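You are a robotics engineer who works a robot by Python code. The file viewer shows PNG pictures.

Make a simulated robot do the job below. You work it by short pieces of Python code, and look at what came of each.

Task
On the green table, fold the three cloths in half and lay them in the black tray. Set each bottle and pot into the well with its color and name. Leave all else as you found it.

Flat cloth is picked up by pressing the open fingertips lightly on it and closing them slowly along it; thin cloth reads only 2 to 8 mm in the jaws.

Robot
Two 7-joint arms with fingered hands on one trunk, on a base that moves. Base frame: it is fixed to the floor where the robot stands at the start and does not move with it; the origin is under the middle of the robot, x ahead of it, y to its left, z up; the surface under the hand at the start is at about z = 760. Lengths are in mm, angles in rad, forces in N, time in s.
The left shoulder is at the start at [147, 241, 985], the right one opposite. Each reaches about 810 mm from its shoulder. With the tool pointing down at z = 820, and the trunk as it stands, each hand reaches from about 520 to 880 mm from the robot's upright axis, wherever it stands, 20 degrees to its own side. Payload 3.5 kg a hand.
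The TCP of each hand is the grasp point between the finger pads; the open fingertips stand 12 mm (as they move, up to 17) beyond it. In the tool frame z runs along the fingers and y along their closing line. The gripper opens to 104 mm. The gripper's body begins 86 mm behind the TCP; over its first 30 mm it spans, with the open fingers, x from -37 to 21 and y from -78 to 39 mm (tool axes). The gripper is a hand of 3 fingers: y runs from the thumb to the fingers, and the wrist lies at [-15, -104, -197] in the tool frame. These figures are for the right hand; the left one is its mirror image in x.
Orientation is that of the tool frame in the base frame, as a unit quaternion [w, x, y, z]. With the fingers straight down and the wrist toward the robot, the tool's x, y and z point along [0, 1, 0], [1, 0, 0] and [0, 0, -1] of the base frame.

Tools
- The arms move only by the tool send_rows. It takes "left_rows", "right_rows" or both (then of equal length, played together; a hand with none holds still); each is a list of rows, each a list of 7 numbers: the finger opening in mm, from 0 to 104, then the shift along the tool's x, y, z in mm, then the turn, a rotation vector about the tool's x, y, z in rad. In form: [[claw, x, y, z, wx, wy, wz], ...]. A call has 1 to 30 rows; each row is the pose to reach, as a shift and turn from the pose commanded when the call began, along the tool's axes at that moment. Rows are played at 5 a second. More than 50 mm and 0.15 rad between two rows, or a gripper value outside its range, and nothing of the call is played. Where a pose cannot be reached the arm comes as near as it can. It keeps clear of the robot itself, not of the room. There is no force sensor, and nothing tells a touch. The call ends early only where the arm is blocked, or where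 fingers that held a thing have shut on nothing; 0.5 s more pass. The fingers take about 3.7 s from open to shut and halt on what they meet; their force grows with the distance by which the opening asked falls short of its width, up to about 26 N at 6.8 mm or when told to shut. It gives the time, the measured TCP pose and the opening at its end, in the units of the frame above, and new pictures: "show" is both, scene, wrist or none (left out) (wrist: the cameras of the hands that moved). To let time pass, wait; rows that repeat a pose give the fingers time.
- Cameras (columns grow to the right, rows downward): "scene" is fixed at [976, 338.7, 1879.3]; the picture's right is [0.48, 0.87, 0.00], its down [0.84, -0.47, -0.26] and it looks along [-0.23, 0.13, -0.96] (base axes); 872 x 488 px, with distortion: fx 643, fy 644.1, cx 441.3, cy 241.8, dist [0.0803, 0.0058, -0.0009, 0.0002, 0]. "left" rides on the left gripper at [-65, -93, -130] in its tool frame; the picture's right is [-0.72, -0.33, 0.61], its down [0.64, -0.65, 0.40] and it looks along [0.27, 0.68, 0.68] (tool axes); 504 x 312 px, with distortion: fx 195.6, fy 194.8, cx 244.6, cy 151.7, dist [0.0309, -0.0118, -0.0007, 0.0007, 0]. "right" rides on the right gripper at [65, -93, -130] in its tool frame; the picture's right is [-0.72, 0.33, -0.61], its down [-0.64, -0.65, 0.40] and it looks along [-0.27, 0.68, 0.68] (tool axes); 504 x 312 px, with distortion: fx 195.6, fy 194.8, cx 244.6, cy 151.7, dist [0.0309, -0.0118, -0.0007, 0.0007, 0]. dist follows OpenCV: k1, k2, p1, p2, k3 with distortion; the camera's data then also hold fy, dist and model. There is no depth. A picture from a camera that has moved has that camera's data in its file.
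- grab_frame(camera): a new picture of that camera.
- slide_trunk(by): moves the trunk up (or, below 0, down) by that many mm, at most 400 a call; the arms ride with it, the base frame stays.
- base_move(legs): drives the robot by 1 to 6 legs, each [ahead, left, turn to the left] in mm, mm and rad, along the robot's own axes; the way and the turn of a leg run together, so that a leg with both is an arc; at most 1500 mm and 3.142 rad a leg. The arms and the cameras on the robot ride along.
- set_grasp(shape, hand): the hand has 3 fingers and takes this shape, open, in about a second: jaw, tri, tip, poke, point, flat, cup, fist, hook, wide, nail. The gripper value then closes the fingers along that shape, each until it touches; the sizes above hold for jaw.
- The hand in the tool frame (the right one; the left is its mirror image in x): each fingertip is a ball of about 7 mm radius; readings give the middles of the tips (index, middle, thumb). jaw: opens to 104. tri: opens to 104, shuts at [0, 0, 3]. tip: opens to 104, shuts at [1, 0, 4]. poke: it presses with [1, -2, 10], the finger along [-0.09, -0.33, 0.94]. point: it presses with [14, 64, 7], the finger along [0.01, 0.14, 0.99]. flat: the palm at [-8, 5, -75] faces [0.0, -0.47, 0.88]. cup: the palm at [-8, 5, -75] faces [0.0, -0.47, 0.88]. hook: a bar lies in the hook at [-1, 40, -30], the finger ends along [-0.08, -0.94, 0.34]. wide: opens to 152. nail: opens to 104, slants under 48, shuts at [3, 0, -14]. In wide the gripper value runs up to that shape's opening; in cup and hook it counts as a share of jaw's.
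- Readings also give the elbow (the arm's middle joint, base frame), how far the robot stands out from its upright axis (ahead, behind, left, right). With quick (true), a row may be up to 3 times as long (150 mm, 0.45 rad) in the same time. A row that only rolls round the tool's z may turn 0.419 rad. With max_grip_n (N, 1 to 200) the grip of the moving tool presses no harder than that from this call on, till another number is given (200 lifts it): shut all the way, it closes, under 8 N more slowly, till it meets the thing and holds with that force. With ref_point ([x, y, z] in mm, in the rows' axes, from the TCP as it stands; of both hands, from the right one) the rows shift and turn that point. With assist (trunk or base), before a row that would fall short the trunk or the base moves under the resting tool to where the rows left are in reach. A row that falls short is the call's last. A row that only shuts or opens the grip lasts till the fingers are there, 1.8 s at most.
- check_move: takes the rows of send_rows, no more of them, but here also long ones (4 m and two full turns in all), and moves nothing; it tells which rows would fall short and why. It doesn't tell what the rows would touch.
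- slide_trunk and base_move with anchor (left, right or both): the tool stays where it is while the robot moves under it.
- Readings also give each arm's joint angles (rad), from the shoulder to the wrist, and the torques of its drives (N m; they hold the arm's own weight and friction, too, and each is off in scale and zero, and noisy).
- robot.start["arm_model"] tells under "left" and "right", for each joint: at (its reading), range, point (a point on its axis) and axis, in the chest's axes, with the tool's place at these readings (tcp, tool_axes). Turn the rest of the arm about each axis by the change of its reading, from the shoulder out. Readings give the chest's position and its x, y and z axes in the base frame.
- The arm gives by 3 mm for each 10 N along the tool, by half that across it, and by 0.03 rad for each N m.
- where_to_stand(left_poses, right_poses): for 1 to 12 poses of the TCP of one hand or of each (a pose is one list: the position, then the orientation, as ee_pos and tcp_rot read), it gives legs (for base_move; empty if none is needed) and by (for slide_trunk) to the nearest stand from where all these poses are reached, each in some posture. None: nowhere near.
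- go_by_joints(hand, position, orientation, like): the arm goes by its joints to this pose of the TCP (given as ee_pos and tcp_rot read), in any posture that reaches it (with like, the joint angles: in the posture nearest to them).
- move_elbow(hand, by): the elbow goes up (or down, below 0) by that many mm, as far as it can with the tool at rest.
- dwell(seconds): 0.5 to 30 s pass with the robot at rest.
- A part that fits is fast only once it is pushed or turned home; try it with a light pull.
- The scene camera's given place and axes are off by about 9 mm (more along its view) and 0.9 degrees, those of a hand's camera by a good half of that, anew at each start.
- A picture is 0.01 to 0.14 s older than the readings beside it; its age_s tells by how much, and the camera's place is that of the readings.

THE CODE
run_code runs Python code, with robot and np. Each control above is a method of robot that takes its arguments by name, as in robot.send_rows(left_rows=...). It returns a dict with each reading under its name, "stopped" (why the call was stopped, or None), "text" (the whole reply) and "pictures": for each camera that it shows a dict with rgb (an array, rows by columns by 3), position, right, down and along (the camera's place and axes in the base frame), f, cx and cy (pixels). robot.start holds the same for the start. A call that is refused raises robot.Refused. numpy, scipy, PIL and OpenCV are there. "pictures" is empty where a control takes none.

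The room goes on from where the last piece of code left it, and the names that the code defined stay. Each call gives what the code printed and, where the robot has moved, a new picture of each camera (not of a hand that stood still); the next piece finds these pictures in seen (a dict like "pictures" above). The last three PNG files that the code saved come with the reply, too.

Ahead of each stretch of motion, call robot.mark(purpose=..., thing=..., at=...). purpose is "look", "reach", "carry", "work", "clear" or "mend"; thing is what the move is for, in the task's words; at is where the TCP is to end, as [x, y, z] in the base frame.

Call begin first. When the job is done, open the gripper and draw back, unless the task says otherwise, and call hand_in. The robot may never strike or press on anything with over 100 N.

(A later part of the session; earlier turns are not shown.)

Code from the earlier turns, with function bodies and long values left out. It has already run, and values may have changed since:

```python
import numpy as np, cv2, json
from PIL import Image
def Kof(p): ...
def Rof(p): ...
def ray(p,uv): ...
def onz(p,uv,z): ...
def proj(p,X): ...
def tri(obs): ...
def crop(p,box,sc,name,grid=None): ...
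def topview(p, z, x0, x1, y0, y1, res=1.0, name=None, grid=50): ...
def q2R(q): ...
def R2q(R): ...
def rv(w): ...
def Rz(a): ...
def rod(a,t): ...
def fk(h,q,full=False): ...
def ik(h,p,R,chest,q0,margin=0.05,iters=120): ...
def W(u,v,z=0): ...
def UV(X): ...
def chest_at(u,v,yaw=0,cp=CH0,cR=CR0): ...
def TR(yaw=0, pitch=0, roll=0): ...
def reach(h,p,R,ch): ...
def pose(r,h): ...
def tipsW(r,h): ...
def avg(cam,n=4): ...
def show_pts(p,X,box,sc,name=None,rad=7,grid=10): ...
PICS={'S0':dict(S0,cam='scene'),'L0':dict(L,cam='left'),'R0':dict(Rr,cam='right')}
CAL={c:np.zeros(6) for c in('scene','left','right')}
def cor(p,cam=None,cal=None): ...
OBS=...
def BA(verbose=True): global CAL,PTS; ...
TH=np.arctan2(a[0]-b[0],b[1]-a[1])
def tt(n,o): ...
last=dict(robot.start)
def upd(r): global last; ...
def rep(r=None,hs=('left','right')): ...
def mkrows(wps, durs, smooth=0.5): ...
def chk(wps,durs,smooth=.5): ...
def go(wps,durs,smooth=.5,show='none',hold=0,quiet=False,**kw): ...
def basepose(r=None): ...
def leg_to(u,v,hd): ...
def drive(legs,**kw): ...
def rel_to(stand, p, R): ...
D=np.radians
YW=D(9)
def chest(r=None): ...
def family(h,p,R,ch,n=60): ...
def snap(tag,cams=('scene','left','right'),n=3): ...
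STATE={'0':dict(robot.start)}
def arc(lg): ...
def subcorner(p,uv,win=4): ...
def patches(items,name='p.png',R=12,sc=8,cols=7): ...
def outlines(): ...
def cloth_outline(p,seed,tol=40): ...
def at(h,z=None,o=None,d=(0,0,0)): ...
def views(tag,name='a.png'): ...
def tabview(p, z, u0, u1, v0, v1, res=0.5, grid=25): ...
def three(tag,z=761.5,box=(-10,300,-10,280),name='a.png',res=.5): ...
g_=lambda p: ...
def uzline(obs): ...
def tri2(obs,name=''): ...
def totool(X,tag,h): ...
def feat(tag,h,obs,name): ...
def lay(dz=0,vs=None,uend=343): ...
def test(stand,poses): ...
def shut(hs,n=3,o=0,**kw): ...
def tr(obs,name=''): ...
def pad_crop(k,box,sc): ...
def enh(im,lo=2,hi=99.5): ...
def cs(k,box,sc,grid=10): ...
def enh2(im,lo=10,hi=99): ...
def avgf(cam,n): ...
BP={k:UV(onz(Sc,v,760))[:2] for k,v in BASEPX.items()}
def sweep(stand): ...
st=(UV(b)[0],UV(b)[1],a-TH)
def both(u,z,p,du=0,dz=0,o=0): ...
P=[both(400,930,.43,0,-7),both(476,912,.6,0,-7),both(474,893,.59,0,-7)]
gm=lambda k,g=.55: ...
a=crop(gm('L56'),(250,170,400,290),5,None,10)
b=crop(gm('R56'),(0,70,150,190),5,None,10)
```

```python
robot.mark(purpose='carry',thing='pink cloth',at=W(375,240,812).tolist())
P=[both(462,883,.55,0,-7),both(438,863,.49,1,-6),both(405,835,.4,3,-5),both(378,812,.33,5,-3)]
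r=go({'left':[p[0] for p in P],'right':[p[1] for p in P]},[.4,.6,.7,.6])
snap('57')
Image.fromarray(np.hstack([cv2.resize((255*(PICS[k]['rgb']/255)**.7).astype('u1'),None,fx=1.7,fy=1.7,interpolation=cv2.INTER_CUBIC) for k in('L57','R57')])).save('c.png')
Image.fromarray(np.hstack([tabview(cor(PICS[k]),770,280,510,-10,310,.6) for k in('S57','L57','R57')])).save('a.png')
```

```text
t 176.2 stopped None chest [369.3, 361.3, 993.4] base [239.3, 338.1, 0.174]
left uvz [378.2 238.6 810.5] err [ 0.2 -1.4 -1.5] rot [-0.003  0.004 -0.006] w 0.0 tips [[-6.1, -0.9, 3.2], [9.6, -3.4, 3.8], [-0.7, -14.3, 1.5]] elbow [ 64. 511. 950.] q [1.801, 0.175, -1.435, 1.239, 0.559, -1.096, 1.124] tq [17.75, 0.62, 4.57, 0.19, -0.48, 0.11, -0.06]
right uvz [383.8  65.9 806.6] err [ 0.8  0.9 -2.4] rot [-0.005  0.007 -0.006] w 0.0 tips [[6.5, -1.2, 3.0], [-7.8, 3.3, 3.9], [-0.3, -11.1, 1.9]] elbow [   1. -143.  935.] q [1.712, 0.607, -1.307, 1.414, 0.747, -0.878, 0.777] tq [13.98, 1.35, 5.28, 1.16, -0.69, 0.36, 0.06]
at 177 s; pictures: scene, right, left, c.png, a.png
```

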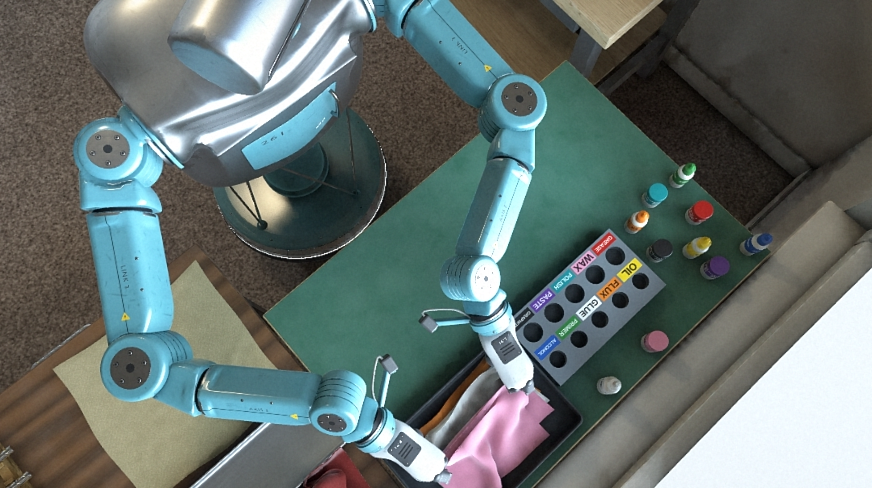

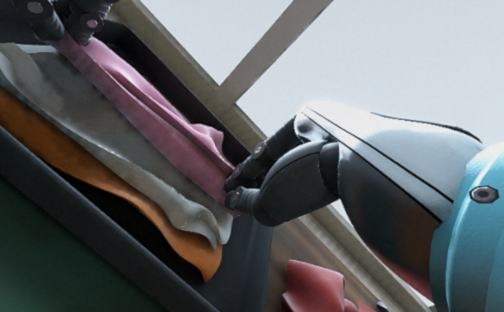

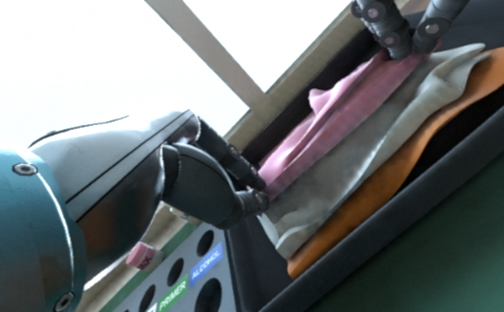

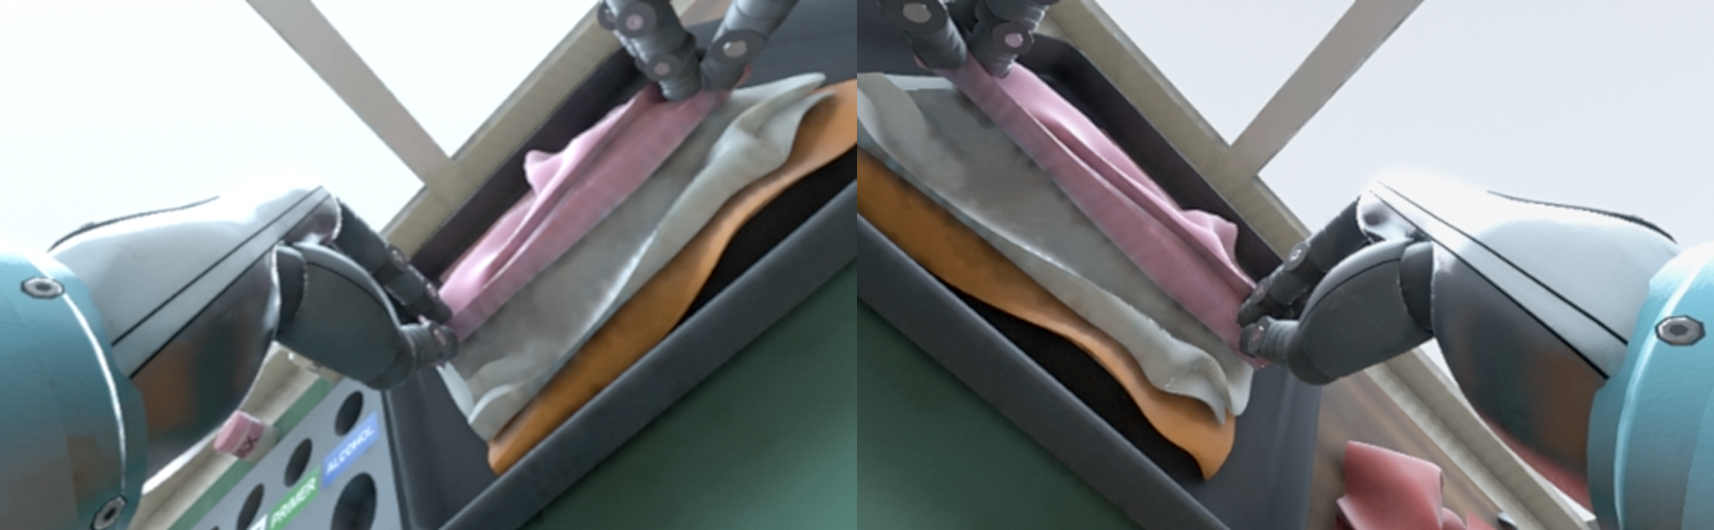

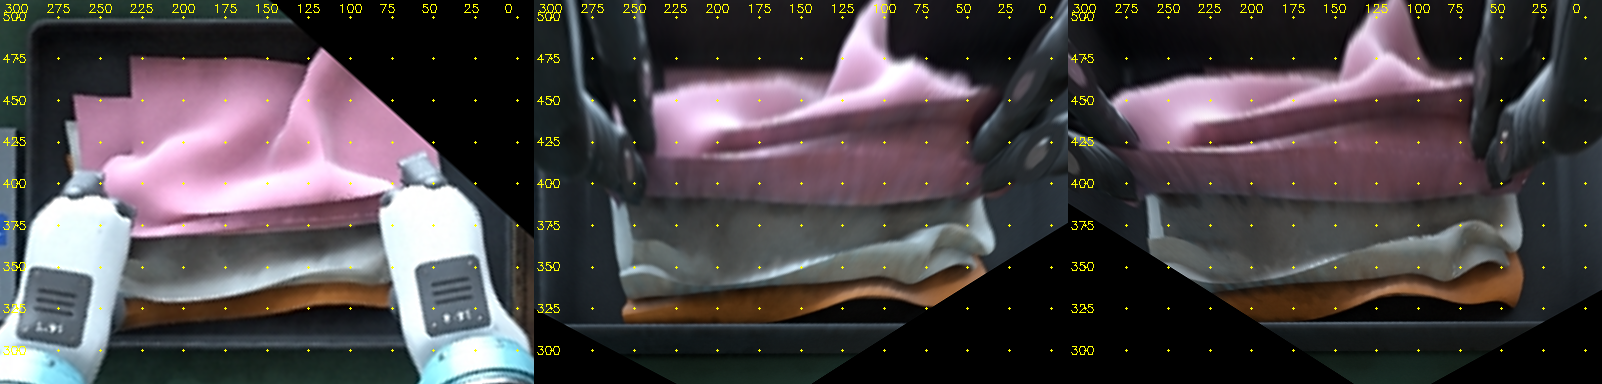

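```python
robot.mark(purpose='carry',thing='pink cloth',at=W(363,240,794).tolist())
P=[both(363,794.5,.28,3,.5)]
r=go({'left':[p[0] for p in P],'right':[p[1] for p in P]},[.6],smooth=.4)
robot.mark(purpose='clear',thing='pink cloth',at=W(345,240,840).tolist())
P=[both(363,795.5,.28,3,.5,16),both(363,796,.28,3,.5,18),both(348,802,.26,0,0,18),both(345,845,.2,0,0,18)]
r=go({'left':[p[0] for p in P],'right':[p[1] for p in P]},[.6,.4,.6,.7],smooth=.4)
snap('58')
Image.fromarray(np.hstack([cv2.resize((255*(PICS[k]['rgb']/255)**.7).astype('u1'),None,fx=1.7,fy=1.7,interpolation=cv2.INTER_CUBIC) for k in('L58','R58')])).save('c.png')
Image.fromarray(np.hstack([tabview(cor(PICS[k]),770,280,510,-10,310,.6) for k in('S58','L58','R58')])).save('a.png')
```

```text
t 178.5 stopped None chest [369.2, 361.3, 993.4] base [239.3, 338.1, 0.174]
left uvz [362.5 239.2 792.6] err [-0.5 -0.8 -1.9] rot [-0.004 -0.001 -0.009] w 0.0 tips [[-6.1, -0.9, 3.2], [9.6, -3.4, 3.8], [-0.7, -14.3, 1.5]] elbow [ 63. 515. 942.] q [1.773, 0.187, -1.431, 1.281, 0.578, -1.133, 1.131] tq [16.92, -0.1, 4.7, 0.2, -0.37, 0.22, -0.1]
right uvz [366.7  66.2 792.4] err [ 0.7  1.2 -2.6] rot [-0.006  0.002 -0.003] w 0.0 tips [[6.5, -1.2, 3.0], [-12.6, 1.0, 3.1], [-0.9, -8.9, 2.1]] elbow [  -3. -148.  932.] q [1.695, 0.628, -1.312, 1.468, 0.756, -0.929, 0.794] tq [13.91, 0.93, 5.62, 0.64, -0.27, 0.31, 0.01]
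t 182.7 stopped None chest [369.2, 361.4, 993.5] base [239.3, 338.1, 0.174]
left uvz [345.  239.1 842.9] err [ 0.  -0.9 -2.1] rot [ 0.002 -0.002 -0.005] w 17.4 tips [[-5.8, 15.9, 3.7], [10.7, 16.3, 4.2], [1.3, -15.9, 2.6]] elbow [ 65. 513. 974.] q [1.874, 0.183, -1.375, 1.3, 0.752, -1.262, 1.04] tq [17.59, -0.44, 4.79, 0.22, -0.35, 0.43, 0.0]
right uvz [345.8  65.9 843. ] err [ 0.8  0.9 -2. ] rot [-0.     0.009 -0.002] w 19.0 tips [[6.0, 15.9, 3.8], [-10.9, 15.6, 3.7], [-0.3, -17.1, 2.8]] elbow [  -1. -152.  964.] q [1.817, 0.642, -1.297, 1.51, 0.934, -1.093, 0.731] tq [13.87, 0.4, 5.98, 1.34, -0.26, 0.56, -0.02]
at 183 s; pictures: scene, right, left, c.png, a.png
```

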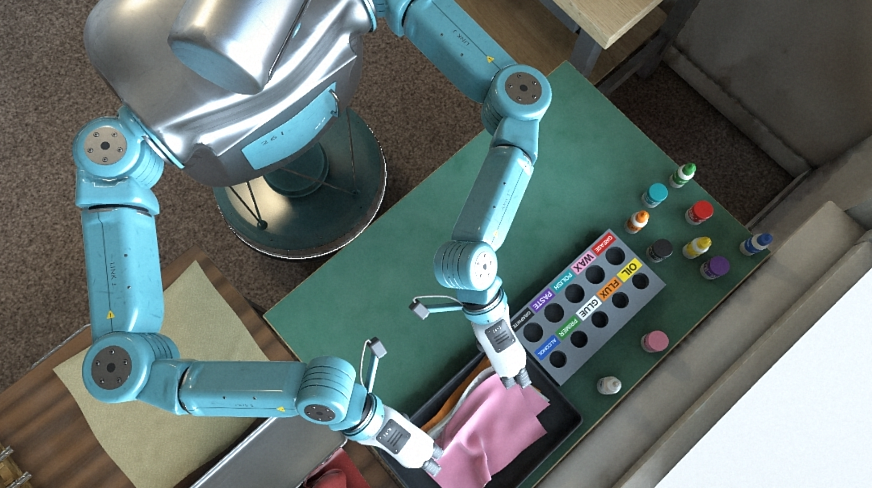

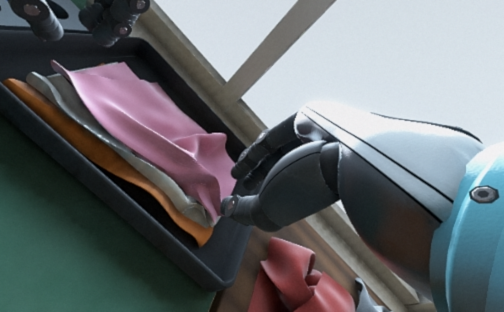

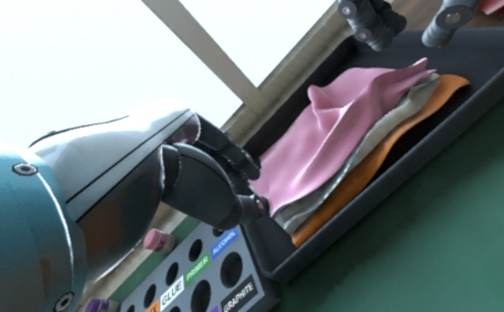

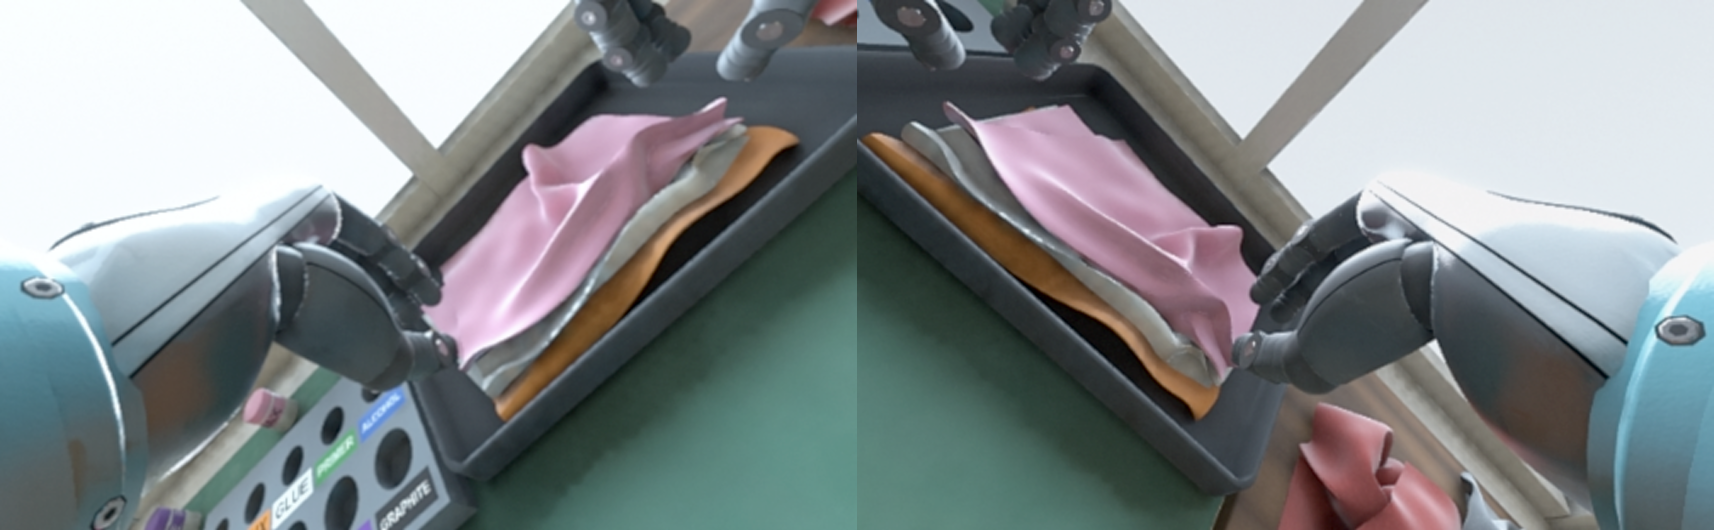

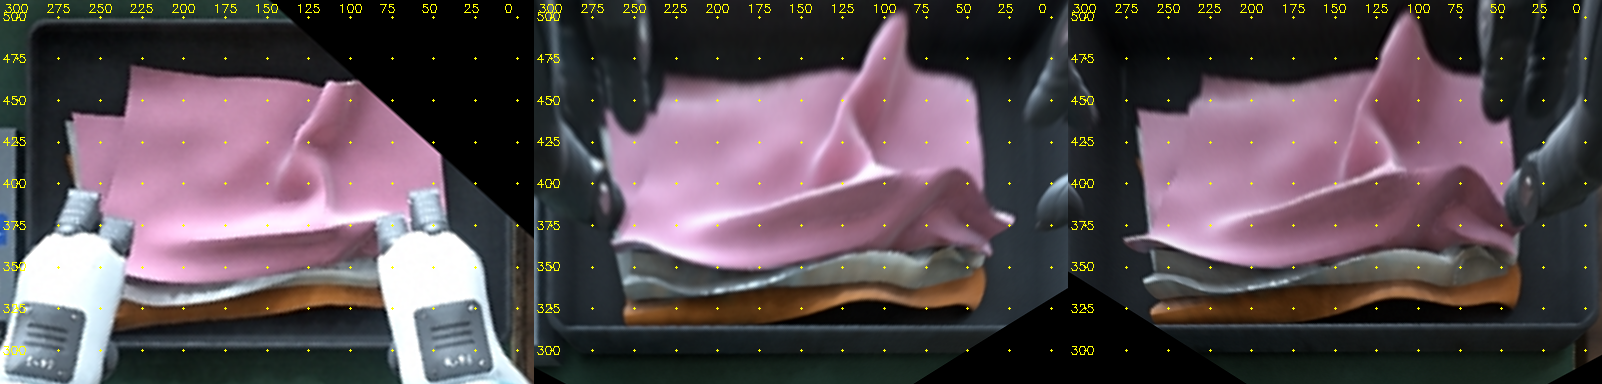

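```python
def gpic(k,g=.5): 
    p=dict(cor(PICS[k]));p['rgb']=(255*(p['rgb']/255)**g).astype('u1');return p
Image.fromarray(np.hstack([tabview(gpic('S58'),788,420,520,170,310,.2,10),tabview(gpic('S58'),765,420,520,170,310,.2,10)])).save('a.png')
Image.fromarray(np.hstack([tabview(gpic('R58'),788,420,520,170,310,.2,10),tabview(gpic('R58'),765,420,520,170,310,.2,10)])).save('b.png')
b,a=basepose();st=(UV(b)[0],UV(b)[1],a-TH)
for p in (.3,.4,.5): test(st,[('left',W(464,218,779),TR(D(-4),p)),('left',W(452,250,779),TR(D(-4),p))])
```

```text
(np.float64(-395.2238835047983), np.float64(261.02432228406263)) -2
   l 38 el[30, 361, 946] j2 -0.23 j4 0.38 j6 -0.64
   l 0 el[49, 409, 953] j2 -0.16 j4 0.40 j6 -0.77
(np.float64(-395.2238835047983), np.float64(261.02432228406263)) -2
   l 20 el[42, 384, 966] j2 -0.35 j4 0.08 j6 -0.54
   l 0 el[56, 443, 938] j2 -0.05 j4 0.66 j6 -0.79
(np.float64(-395.2238835047983), np.float64(261.02432228406263)) -2
   l 0 el[39, 386, 938] j2 -0.24 j4 0.35 j6 -0.62
   l 0 el[56, 460, 926] j2 0.01 j4 0.79 j6 -0.80
at 183 s; pictures: a.png, b.png
```

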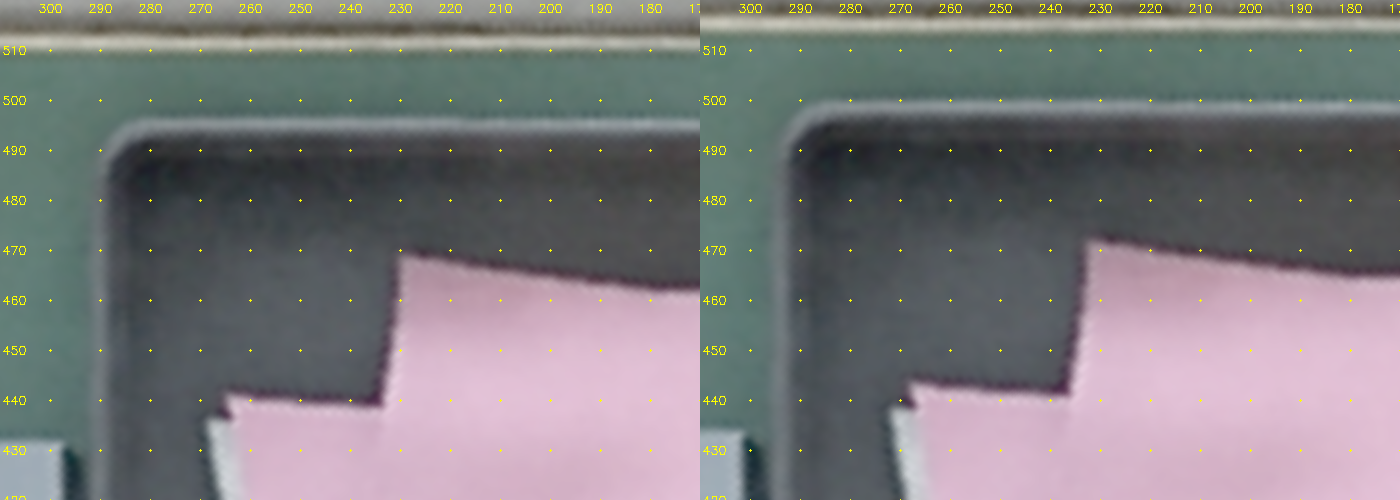

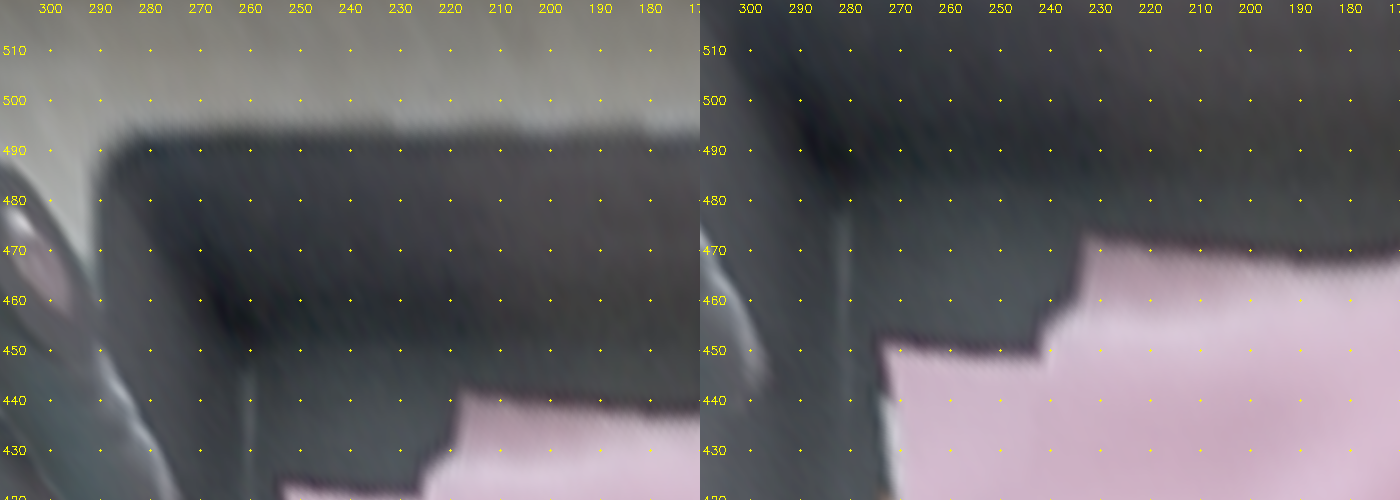

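```python
robot.mark(purpose='mend',thing='pink cloth',at=W(465,220,779).tolist())
Rl=TR(D(-5),.55)
r=go({'left':[(W(440,224,830),TR(D(-6),.48),0),(W(464,220,800),Rl,0),(W(465,220,780),Rl,0)]},[1.0,.6,.7])
print(UV(tipsW(r,'left')).round(1))
snap('59')
Image.fromarray(np.hstack([cv2.resize((255*(PICS[k]['rgb']/255)**.6).astype('u1'),None,fx=1.7,fy=1.7,interpolation=cv2.INTER_CUBIC) for k in('L59','R59')])).save('c.png')
```

```text
t 186.0 stopped None chest [369.4, 361.4, 993.1] base [239.3, 338.1, 0.174]
left uvz [464.6 219.2 778.7] err [-0.4 -0.8 -1.3] rot [ 0.002 -0.002 -0.001] w 0.0 tips [[-7.1, 4.7, 4.3], [10.5, 3.4, 3.0], [1.3, -2.4, 1.0]] elbow [ 49. 412. 929.] q [1.731, -0.152, -1.48, 0.534, 0.267, -0.668, 1.257] tq [18.48, -0.5, 2.14, 1.01, -0.28, 0.25, 0.02]
[[470.2 211.6 777.5]
 [470.  229.3 777.9]
 [463.2 220.6 776.6]]
at 186 s; pictures: scene, left, c.png
```

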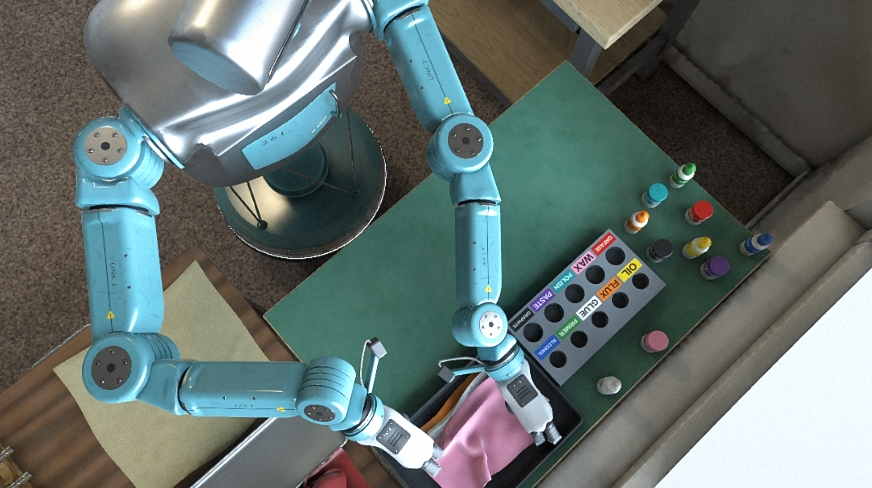

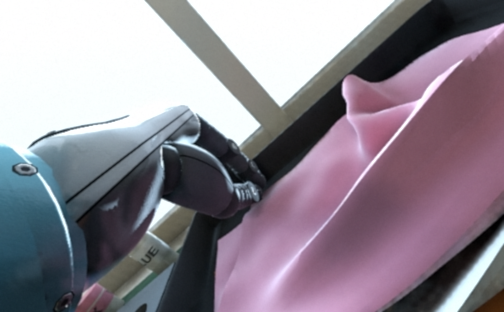

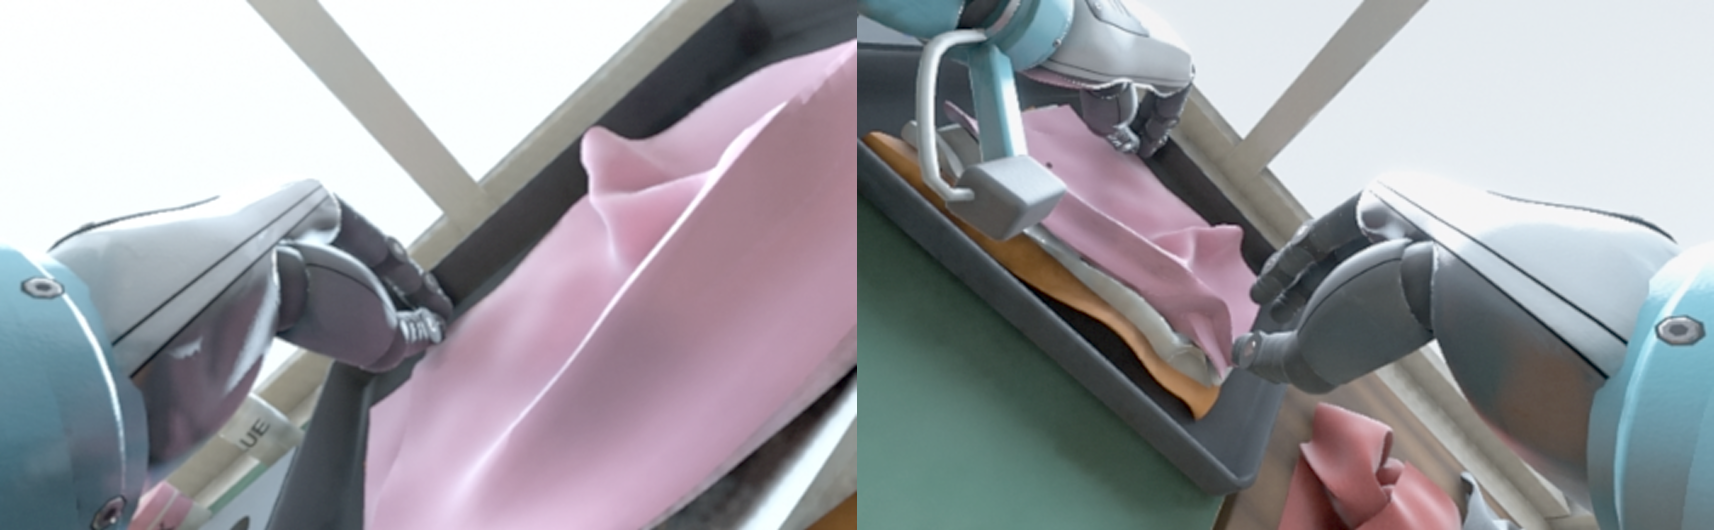

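```python
Rl=TR(D(-5),.49)
r=go({'left':[(W(461,218,773),Rl,0)]},[.5],smooth=.3)
print(UV(tipsW(r,'left')).round(1))
snap('60')
a=crop(gm('L60'),(190,130,340,270),5,None);b=crop(gm('R60'),(100,30,250,170),5,None)
Image.fromarray(np.hstack([a,b])).save('a.png')
```

```text
t 187.4 stopped None chest [369.3, 361.2, 993.1] base [239.3, 338.1, 0.174]
left uvz [461.  216.4 773.9] err [-0.  -1.6  0.9] rot [-0.008 -0.     0.004] w 0.0 tips [[-5.8, -1.1, 1.6], [14.3, 3.9, 3.9], [4.3, 2.9, -1.2]] elbow [ 47. 403. 932.] q [1.738, -0.187, -1.454, 0.473, 0.353, -0.663, 1.159] tq [15.63, -0.46, 1.28, 0.14, 0.01, -0.23, -0.04]
[[460.2 210.6 772. ]
 [467.5 230.2 772.4]
 [463.3 220.5 776.3]]
at 187 s; pictures: scene, left, a.png
```

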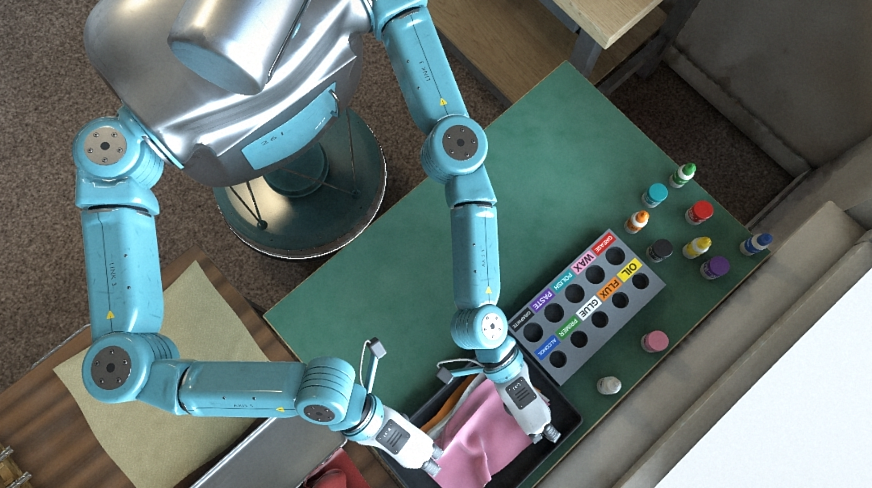

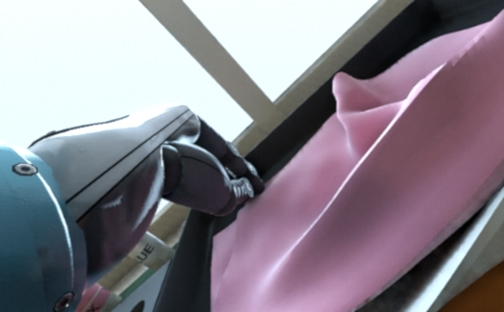

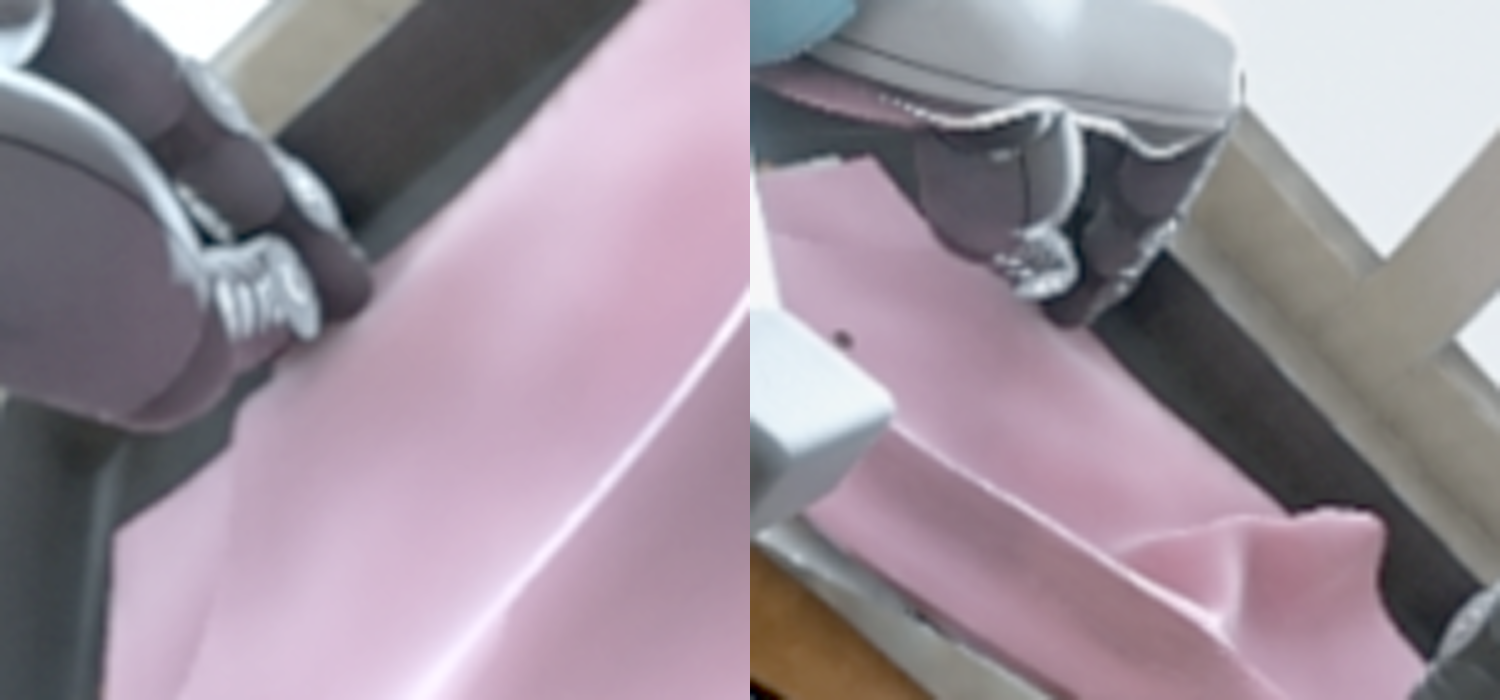

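```python
robot.mark(purpose='work',thing='pink cloth',at=W(455,249,773).tolist())
r=go({'left':[(W(455,249,773.3),Rl,0)]},[1.3],smooth=.4)
print(UV(tipsW(r,'left')).round(1))
snap('61')
Image.fromarray(np.hstack([tabview(cor(PICS[k]),770,280,510,-10,310,.6) for k in('S61','L61','R61')])).save('a.png')
```

```text
t 189.5 stopped None chest [369.0, 361.3, 993.4] base [239.3, 338.1, 0.174]
left uvz [454.5 246.7 773.6] err [-0.5 -2.3  0.3] rot [-0.008 -0.002  0.   ] w 0.0 tips [[-5.1, -1.3, 1.8], [9.7, 6.3, 4.1], [1.3, 4.0, -0.3]] elbow [ 59. 457. 928.] q [1.733, 0.0, -1.496, 0.766, 0.339, -0.761, 1.234] tq [15.73, 1.3, 2.31, 0.01, -0.06, -0.53, -0.08]
[[453.7 241.7 771.4]
 [462.8 255.7 773. ]
 [457.9 247.7 775.8]]
at 190 s; pictures: scene, left, a.png
```

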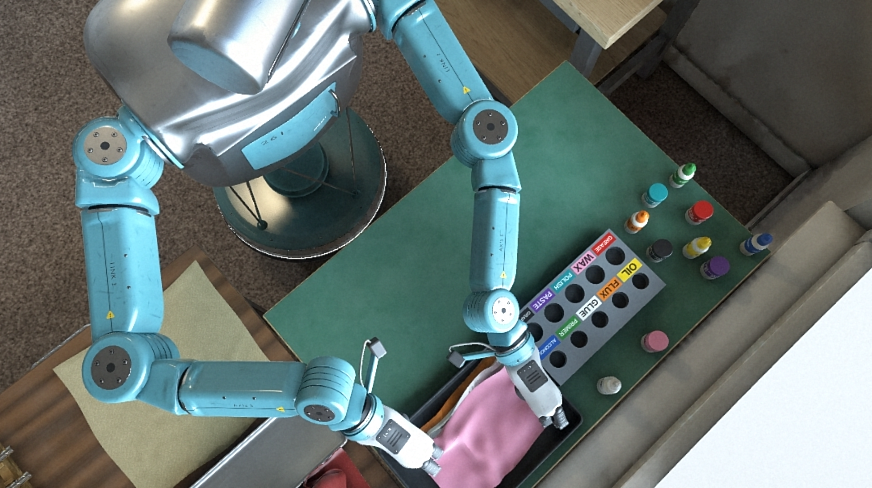

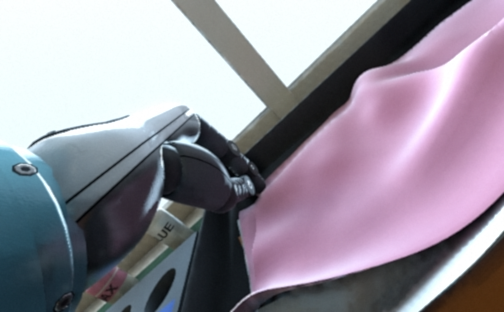

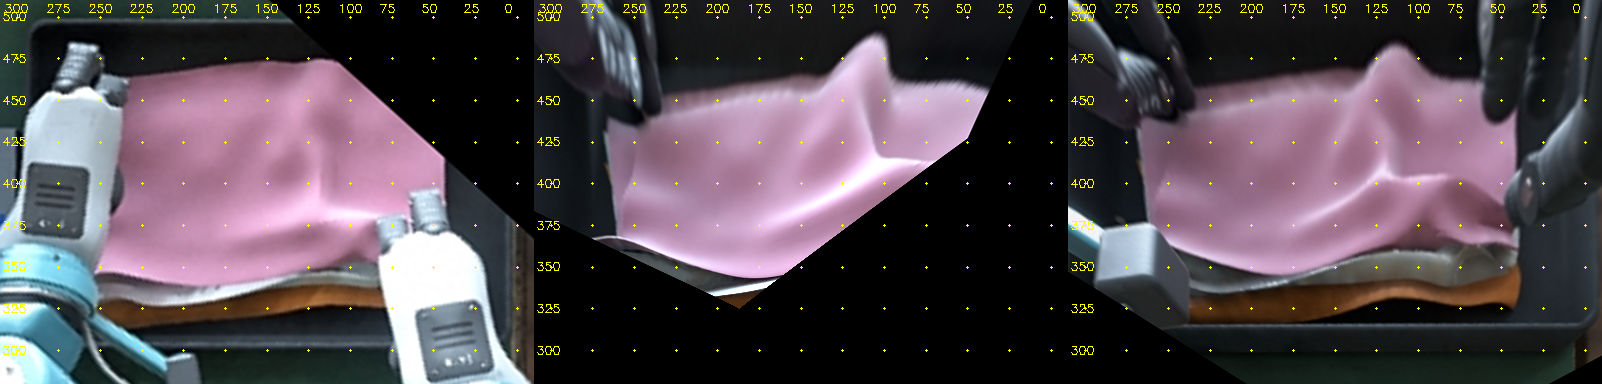

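```python
r=go({'left':[(W(450,254,774.3),Rl,0)]},[.4],smooth=.2,quiet=True)
robot.mark(purpose='clear',thing='pink cloth',at=W(410,255,880).tolist())
r=go({'left':[(W(450,254,800),Rl,0),(W(410,255,880),TR(D(-5),.4),45)]},[.5,1.4],smooth=.4)
snap('62')
Image.fromarray(np.hstack([tabview(cor(PICS[k]),770,280,510,-10,310,.6) for k in('S62','L62','R62')])).save('a.png')
Image.fromarray(np.hstack([cv2.resize((255*(PICS[k]['rgb']/255)**.7).astype('u1'),None,fx=1.7,fy=1.7,interpolation=cv2.INTER_CUBIC) for k in('L62','R62')])).save('c.png')
```

```text
t 193.4 stopped None chest [369.1, 361.3, 993.7] base [239.3, 338.1, 0.174]
left uvz [409.4 254.4 877.9] err [-0.6 -0.6 -2.1] rot [-0.001 -0.003 -0.003] w 41.6 tips [[-6.8, 30.1, 4.3], [10.6, 29.6, 4.6], [-0.7, -29.6, 2.6]] elbow [ 66. 503. 983.] q [1.908, 0.147, -1.401, 1.127, 0.595, -1.103, 1.084] tq [17.96, -0.17, 4.38, 0.04, -0.42, 0.47, 0.01]
at 193 s; pictures: scene, left, a.png, c.png
```

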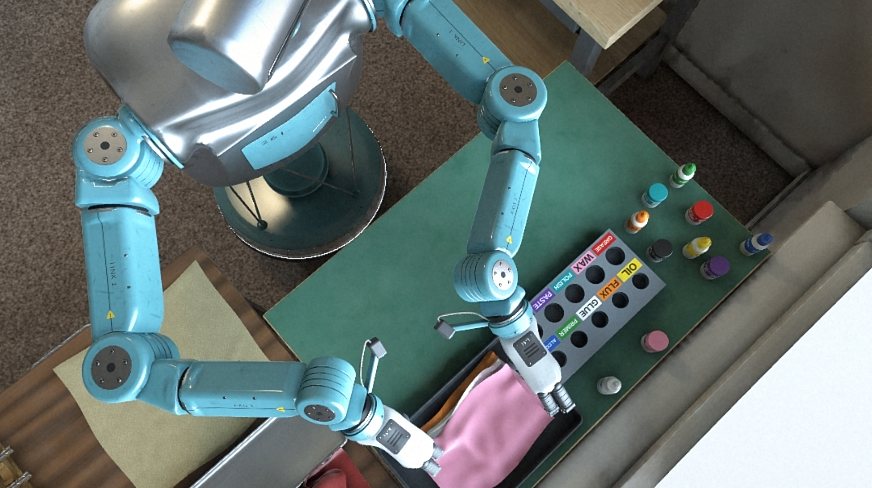

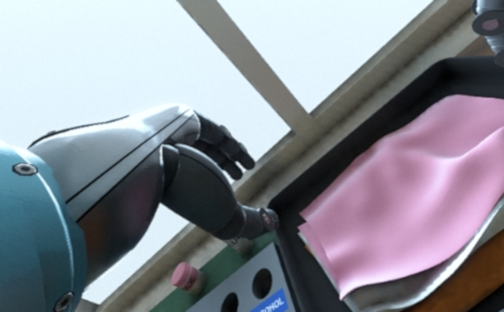

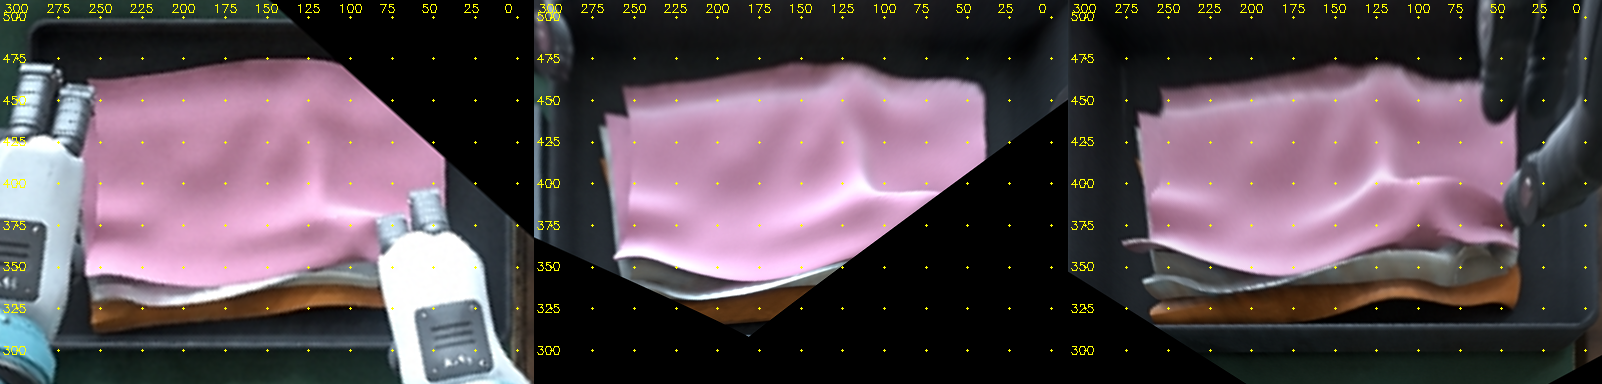

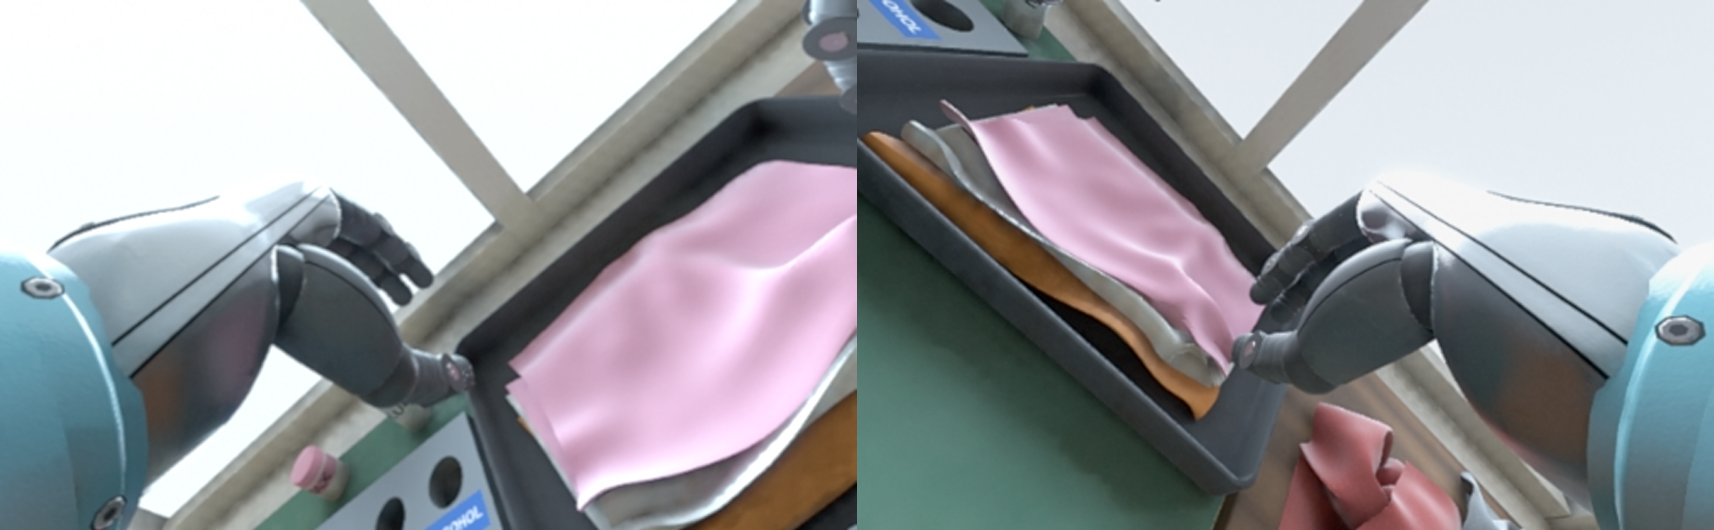

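```python
PICS['S62a']=dict(avg('scene',8),cam='scene')
crop(PICS['S62a'],(600,150,790,300),7,'a.png',10)
crop(PICS['S53'],(495,220,685,410),6,'b.png',10)
print(CAL); print(list(OBS.keys()) if isinstance(OBS,dict) else len(OBS)); print(BP)
```

```text
{'scene': array([ 2.66901809e-03, -1.28283204e-02, -1.47159828e-02,  5.70320477e+00,
        5.06947603e-01, -6.48563507e+00]), 'left': array([ 4.79362163e-03, -2.75492265e-03,  4.03634859e-04, -2.54228855e+00,
        9.37523295e-01, -7.34706827e+00]), 'right': array([ 0.00469037, -0.00586409,  0.00359968,  1.92802145,  1.07743743,
       -2.63055878])}
['or_nr', 'or_nl', 'or_fl', 'or_fr', 'wh_nr', 'wh_fr', 'pk_nl', 'be_nl', 'be_fl', 'wh_nl', 'wh_fl', 'pk_nr', 'pk_fl', 'pk_fr']
{'orange': array([320.48584428, 600.8471487 ]), 'teal': array([307.83213195, 663.86728567]), 'green': array([314.14433479, 725.82988526]), 'red': array([381.74855271, 698.44368267]), 'black': array([382.60290162, 595.77557932]), 'yellow': array([422.5165067 , 644.35366065]), 'purple': array([467.41308536, 642.34601758]), 'blue': array([484.62936978, 721.74875731]), 'pink': array([485.5157781 , 471.97909965]), 'white': array([484.42685718, 360.74667311])}
at 193 s; pictures: a.png, b.png
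```

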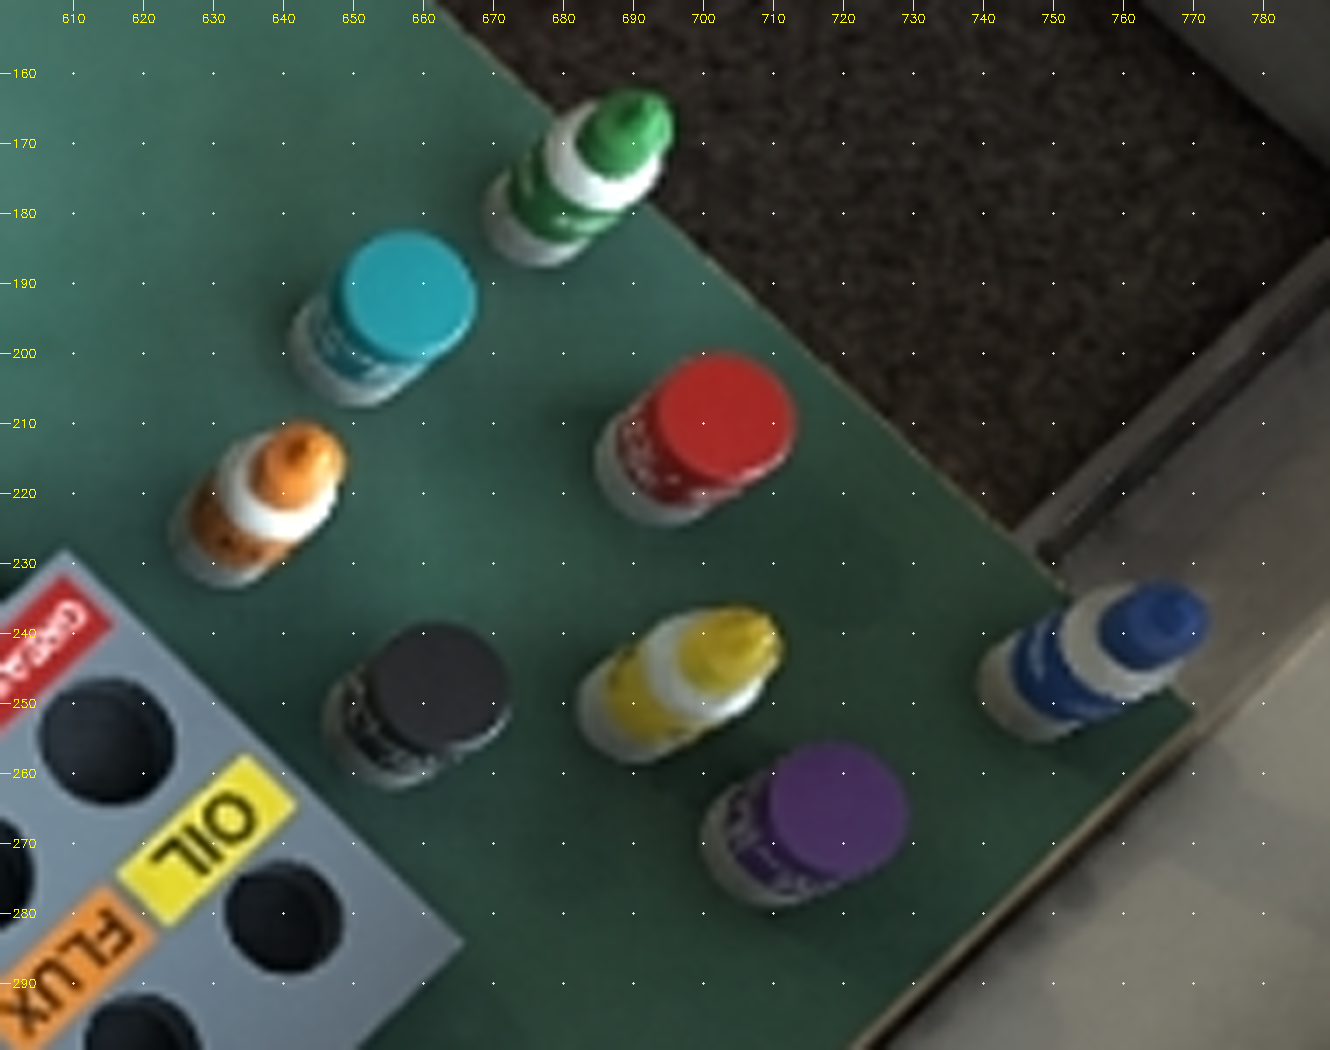

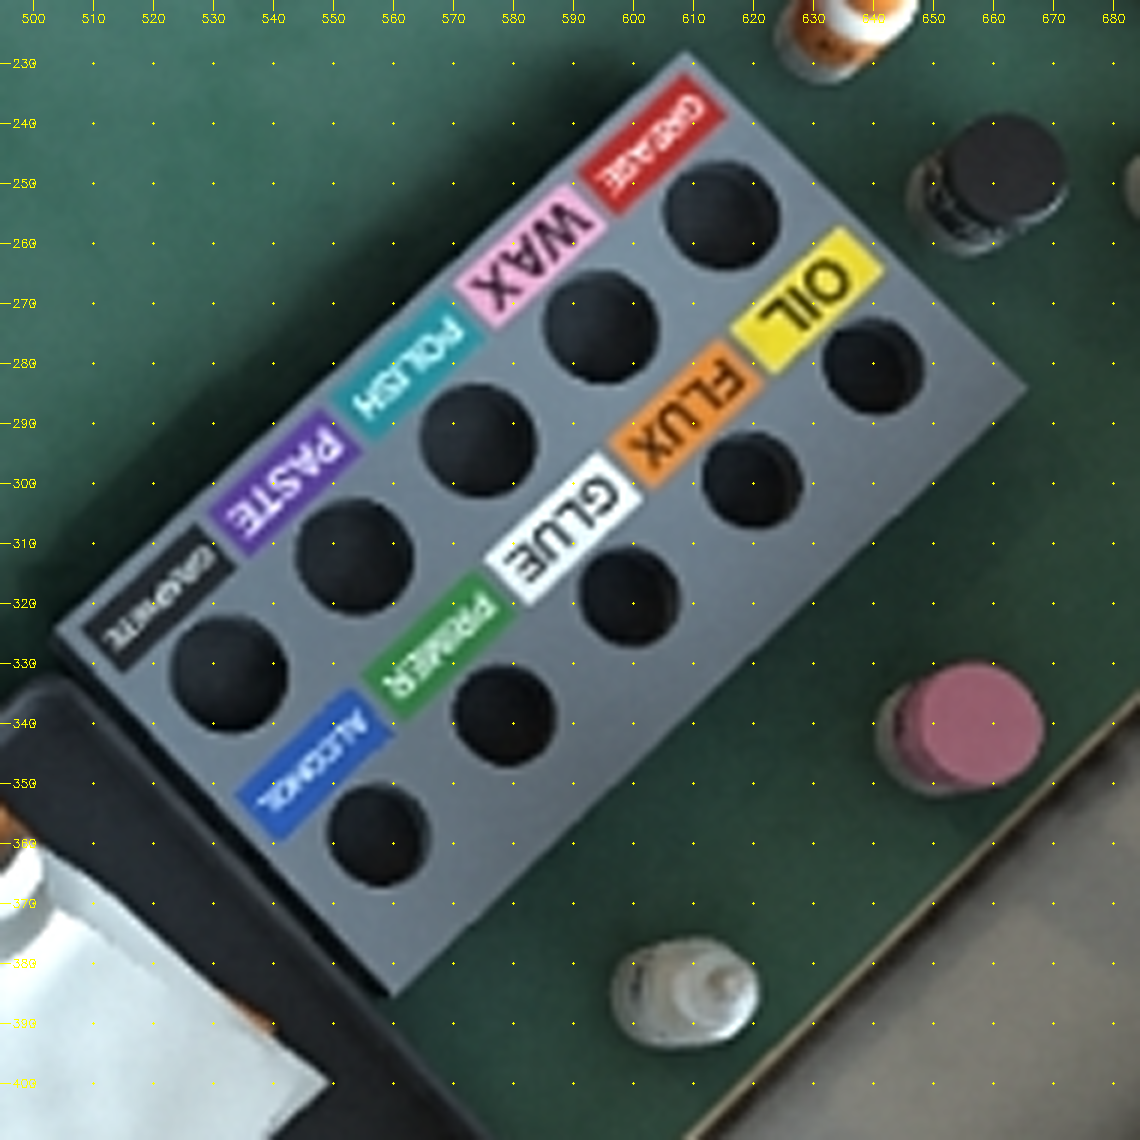

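```python
from scipy.ndimage import map_coordinates
WPX=dict(red=(615,255.5),pink=(595,274),teal=(574.5,293),purple=(554,312.5),black=(533,332),yellow=(640.5,280.5),orange=(620,299.5),white=(599.5,319),green=(578.5,338.5),blue=(557.5,359))
POTS=['red','pink','teal','purple','black'];BOTS=['yellow','orange','white','green','blue']
ZR=790.
WELL={k:UV(onz(cor(PICS['S53']),uv,ZR))[:2] for k,uv in WPX.items()}
print({k:v.round(1) for k,v in WELL.items()})
ks=['S53','L53','R54','L54','L55','L58','L62','L57','L41','R41','L37','L26','R26','L19','R19','L42']
ims=[tabview(gpic(k,.7),ZR,280,440,285,560,.8,50) for k in ks if k in PICS]
while len(ims)%4: ims.append(ims[0]*0)
Image.fromarray(np.vstack([np.hstack(ims[i:i+4]) for i in range(0,len(ims),4)])).save('a.png')
print([k for k in ks if k in PICS])
for uv in [(660,60),(735,116),(810,172)]: print(UV(onz(cor(PICS['S53']),uv,0)).round())
print(last['stands out'],last['trunk travel left (down, up)'])
```

```text
{'red': array([338.2, 525.6]), 'pink': array([338.2, 476. ]), 'teal': array([338.1, 425.9]), 'purple': array([338.6, 375.8]), 'black': array([338.4, 325.9]), 'yellow': array([398.2, 525.9]), 'orange': array([397.8, 475.7]), 'white': array([397.9, 425.5]), 'green': array([397.4, 375.5]), 'blue': array([397.9, 325. ])}
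['S53', 'L53', 'R54', 'L54', 'L55', 'L58', 'L62', 'L57', 'L41', 'R41', 'L37', 'L26', 'R26', 'L19', 'R19', 'L42']
[ -16. 1401.    0.]
[ 277. 1429.    0.]
[ 553. 1452.    0.]
[850.0, 240.0, 330.0, 470.0] [-88.0, 666.0]
at 193 s; pictures: a.png
```

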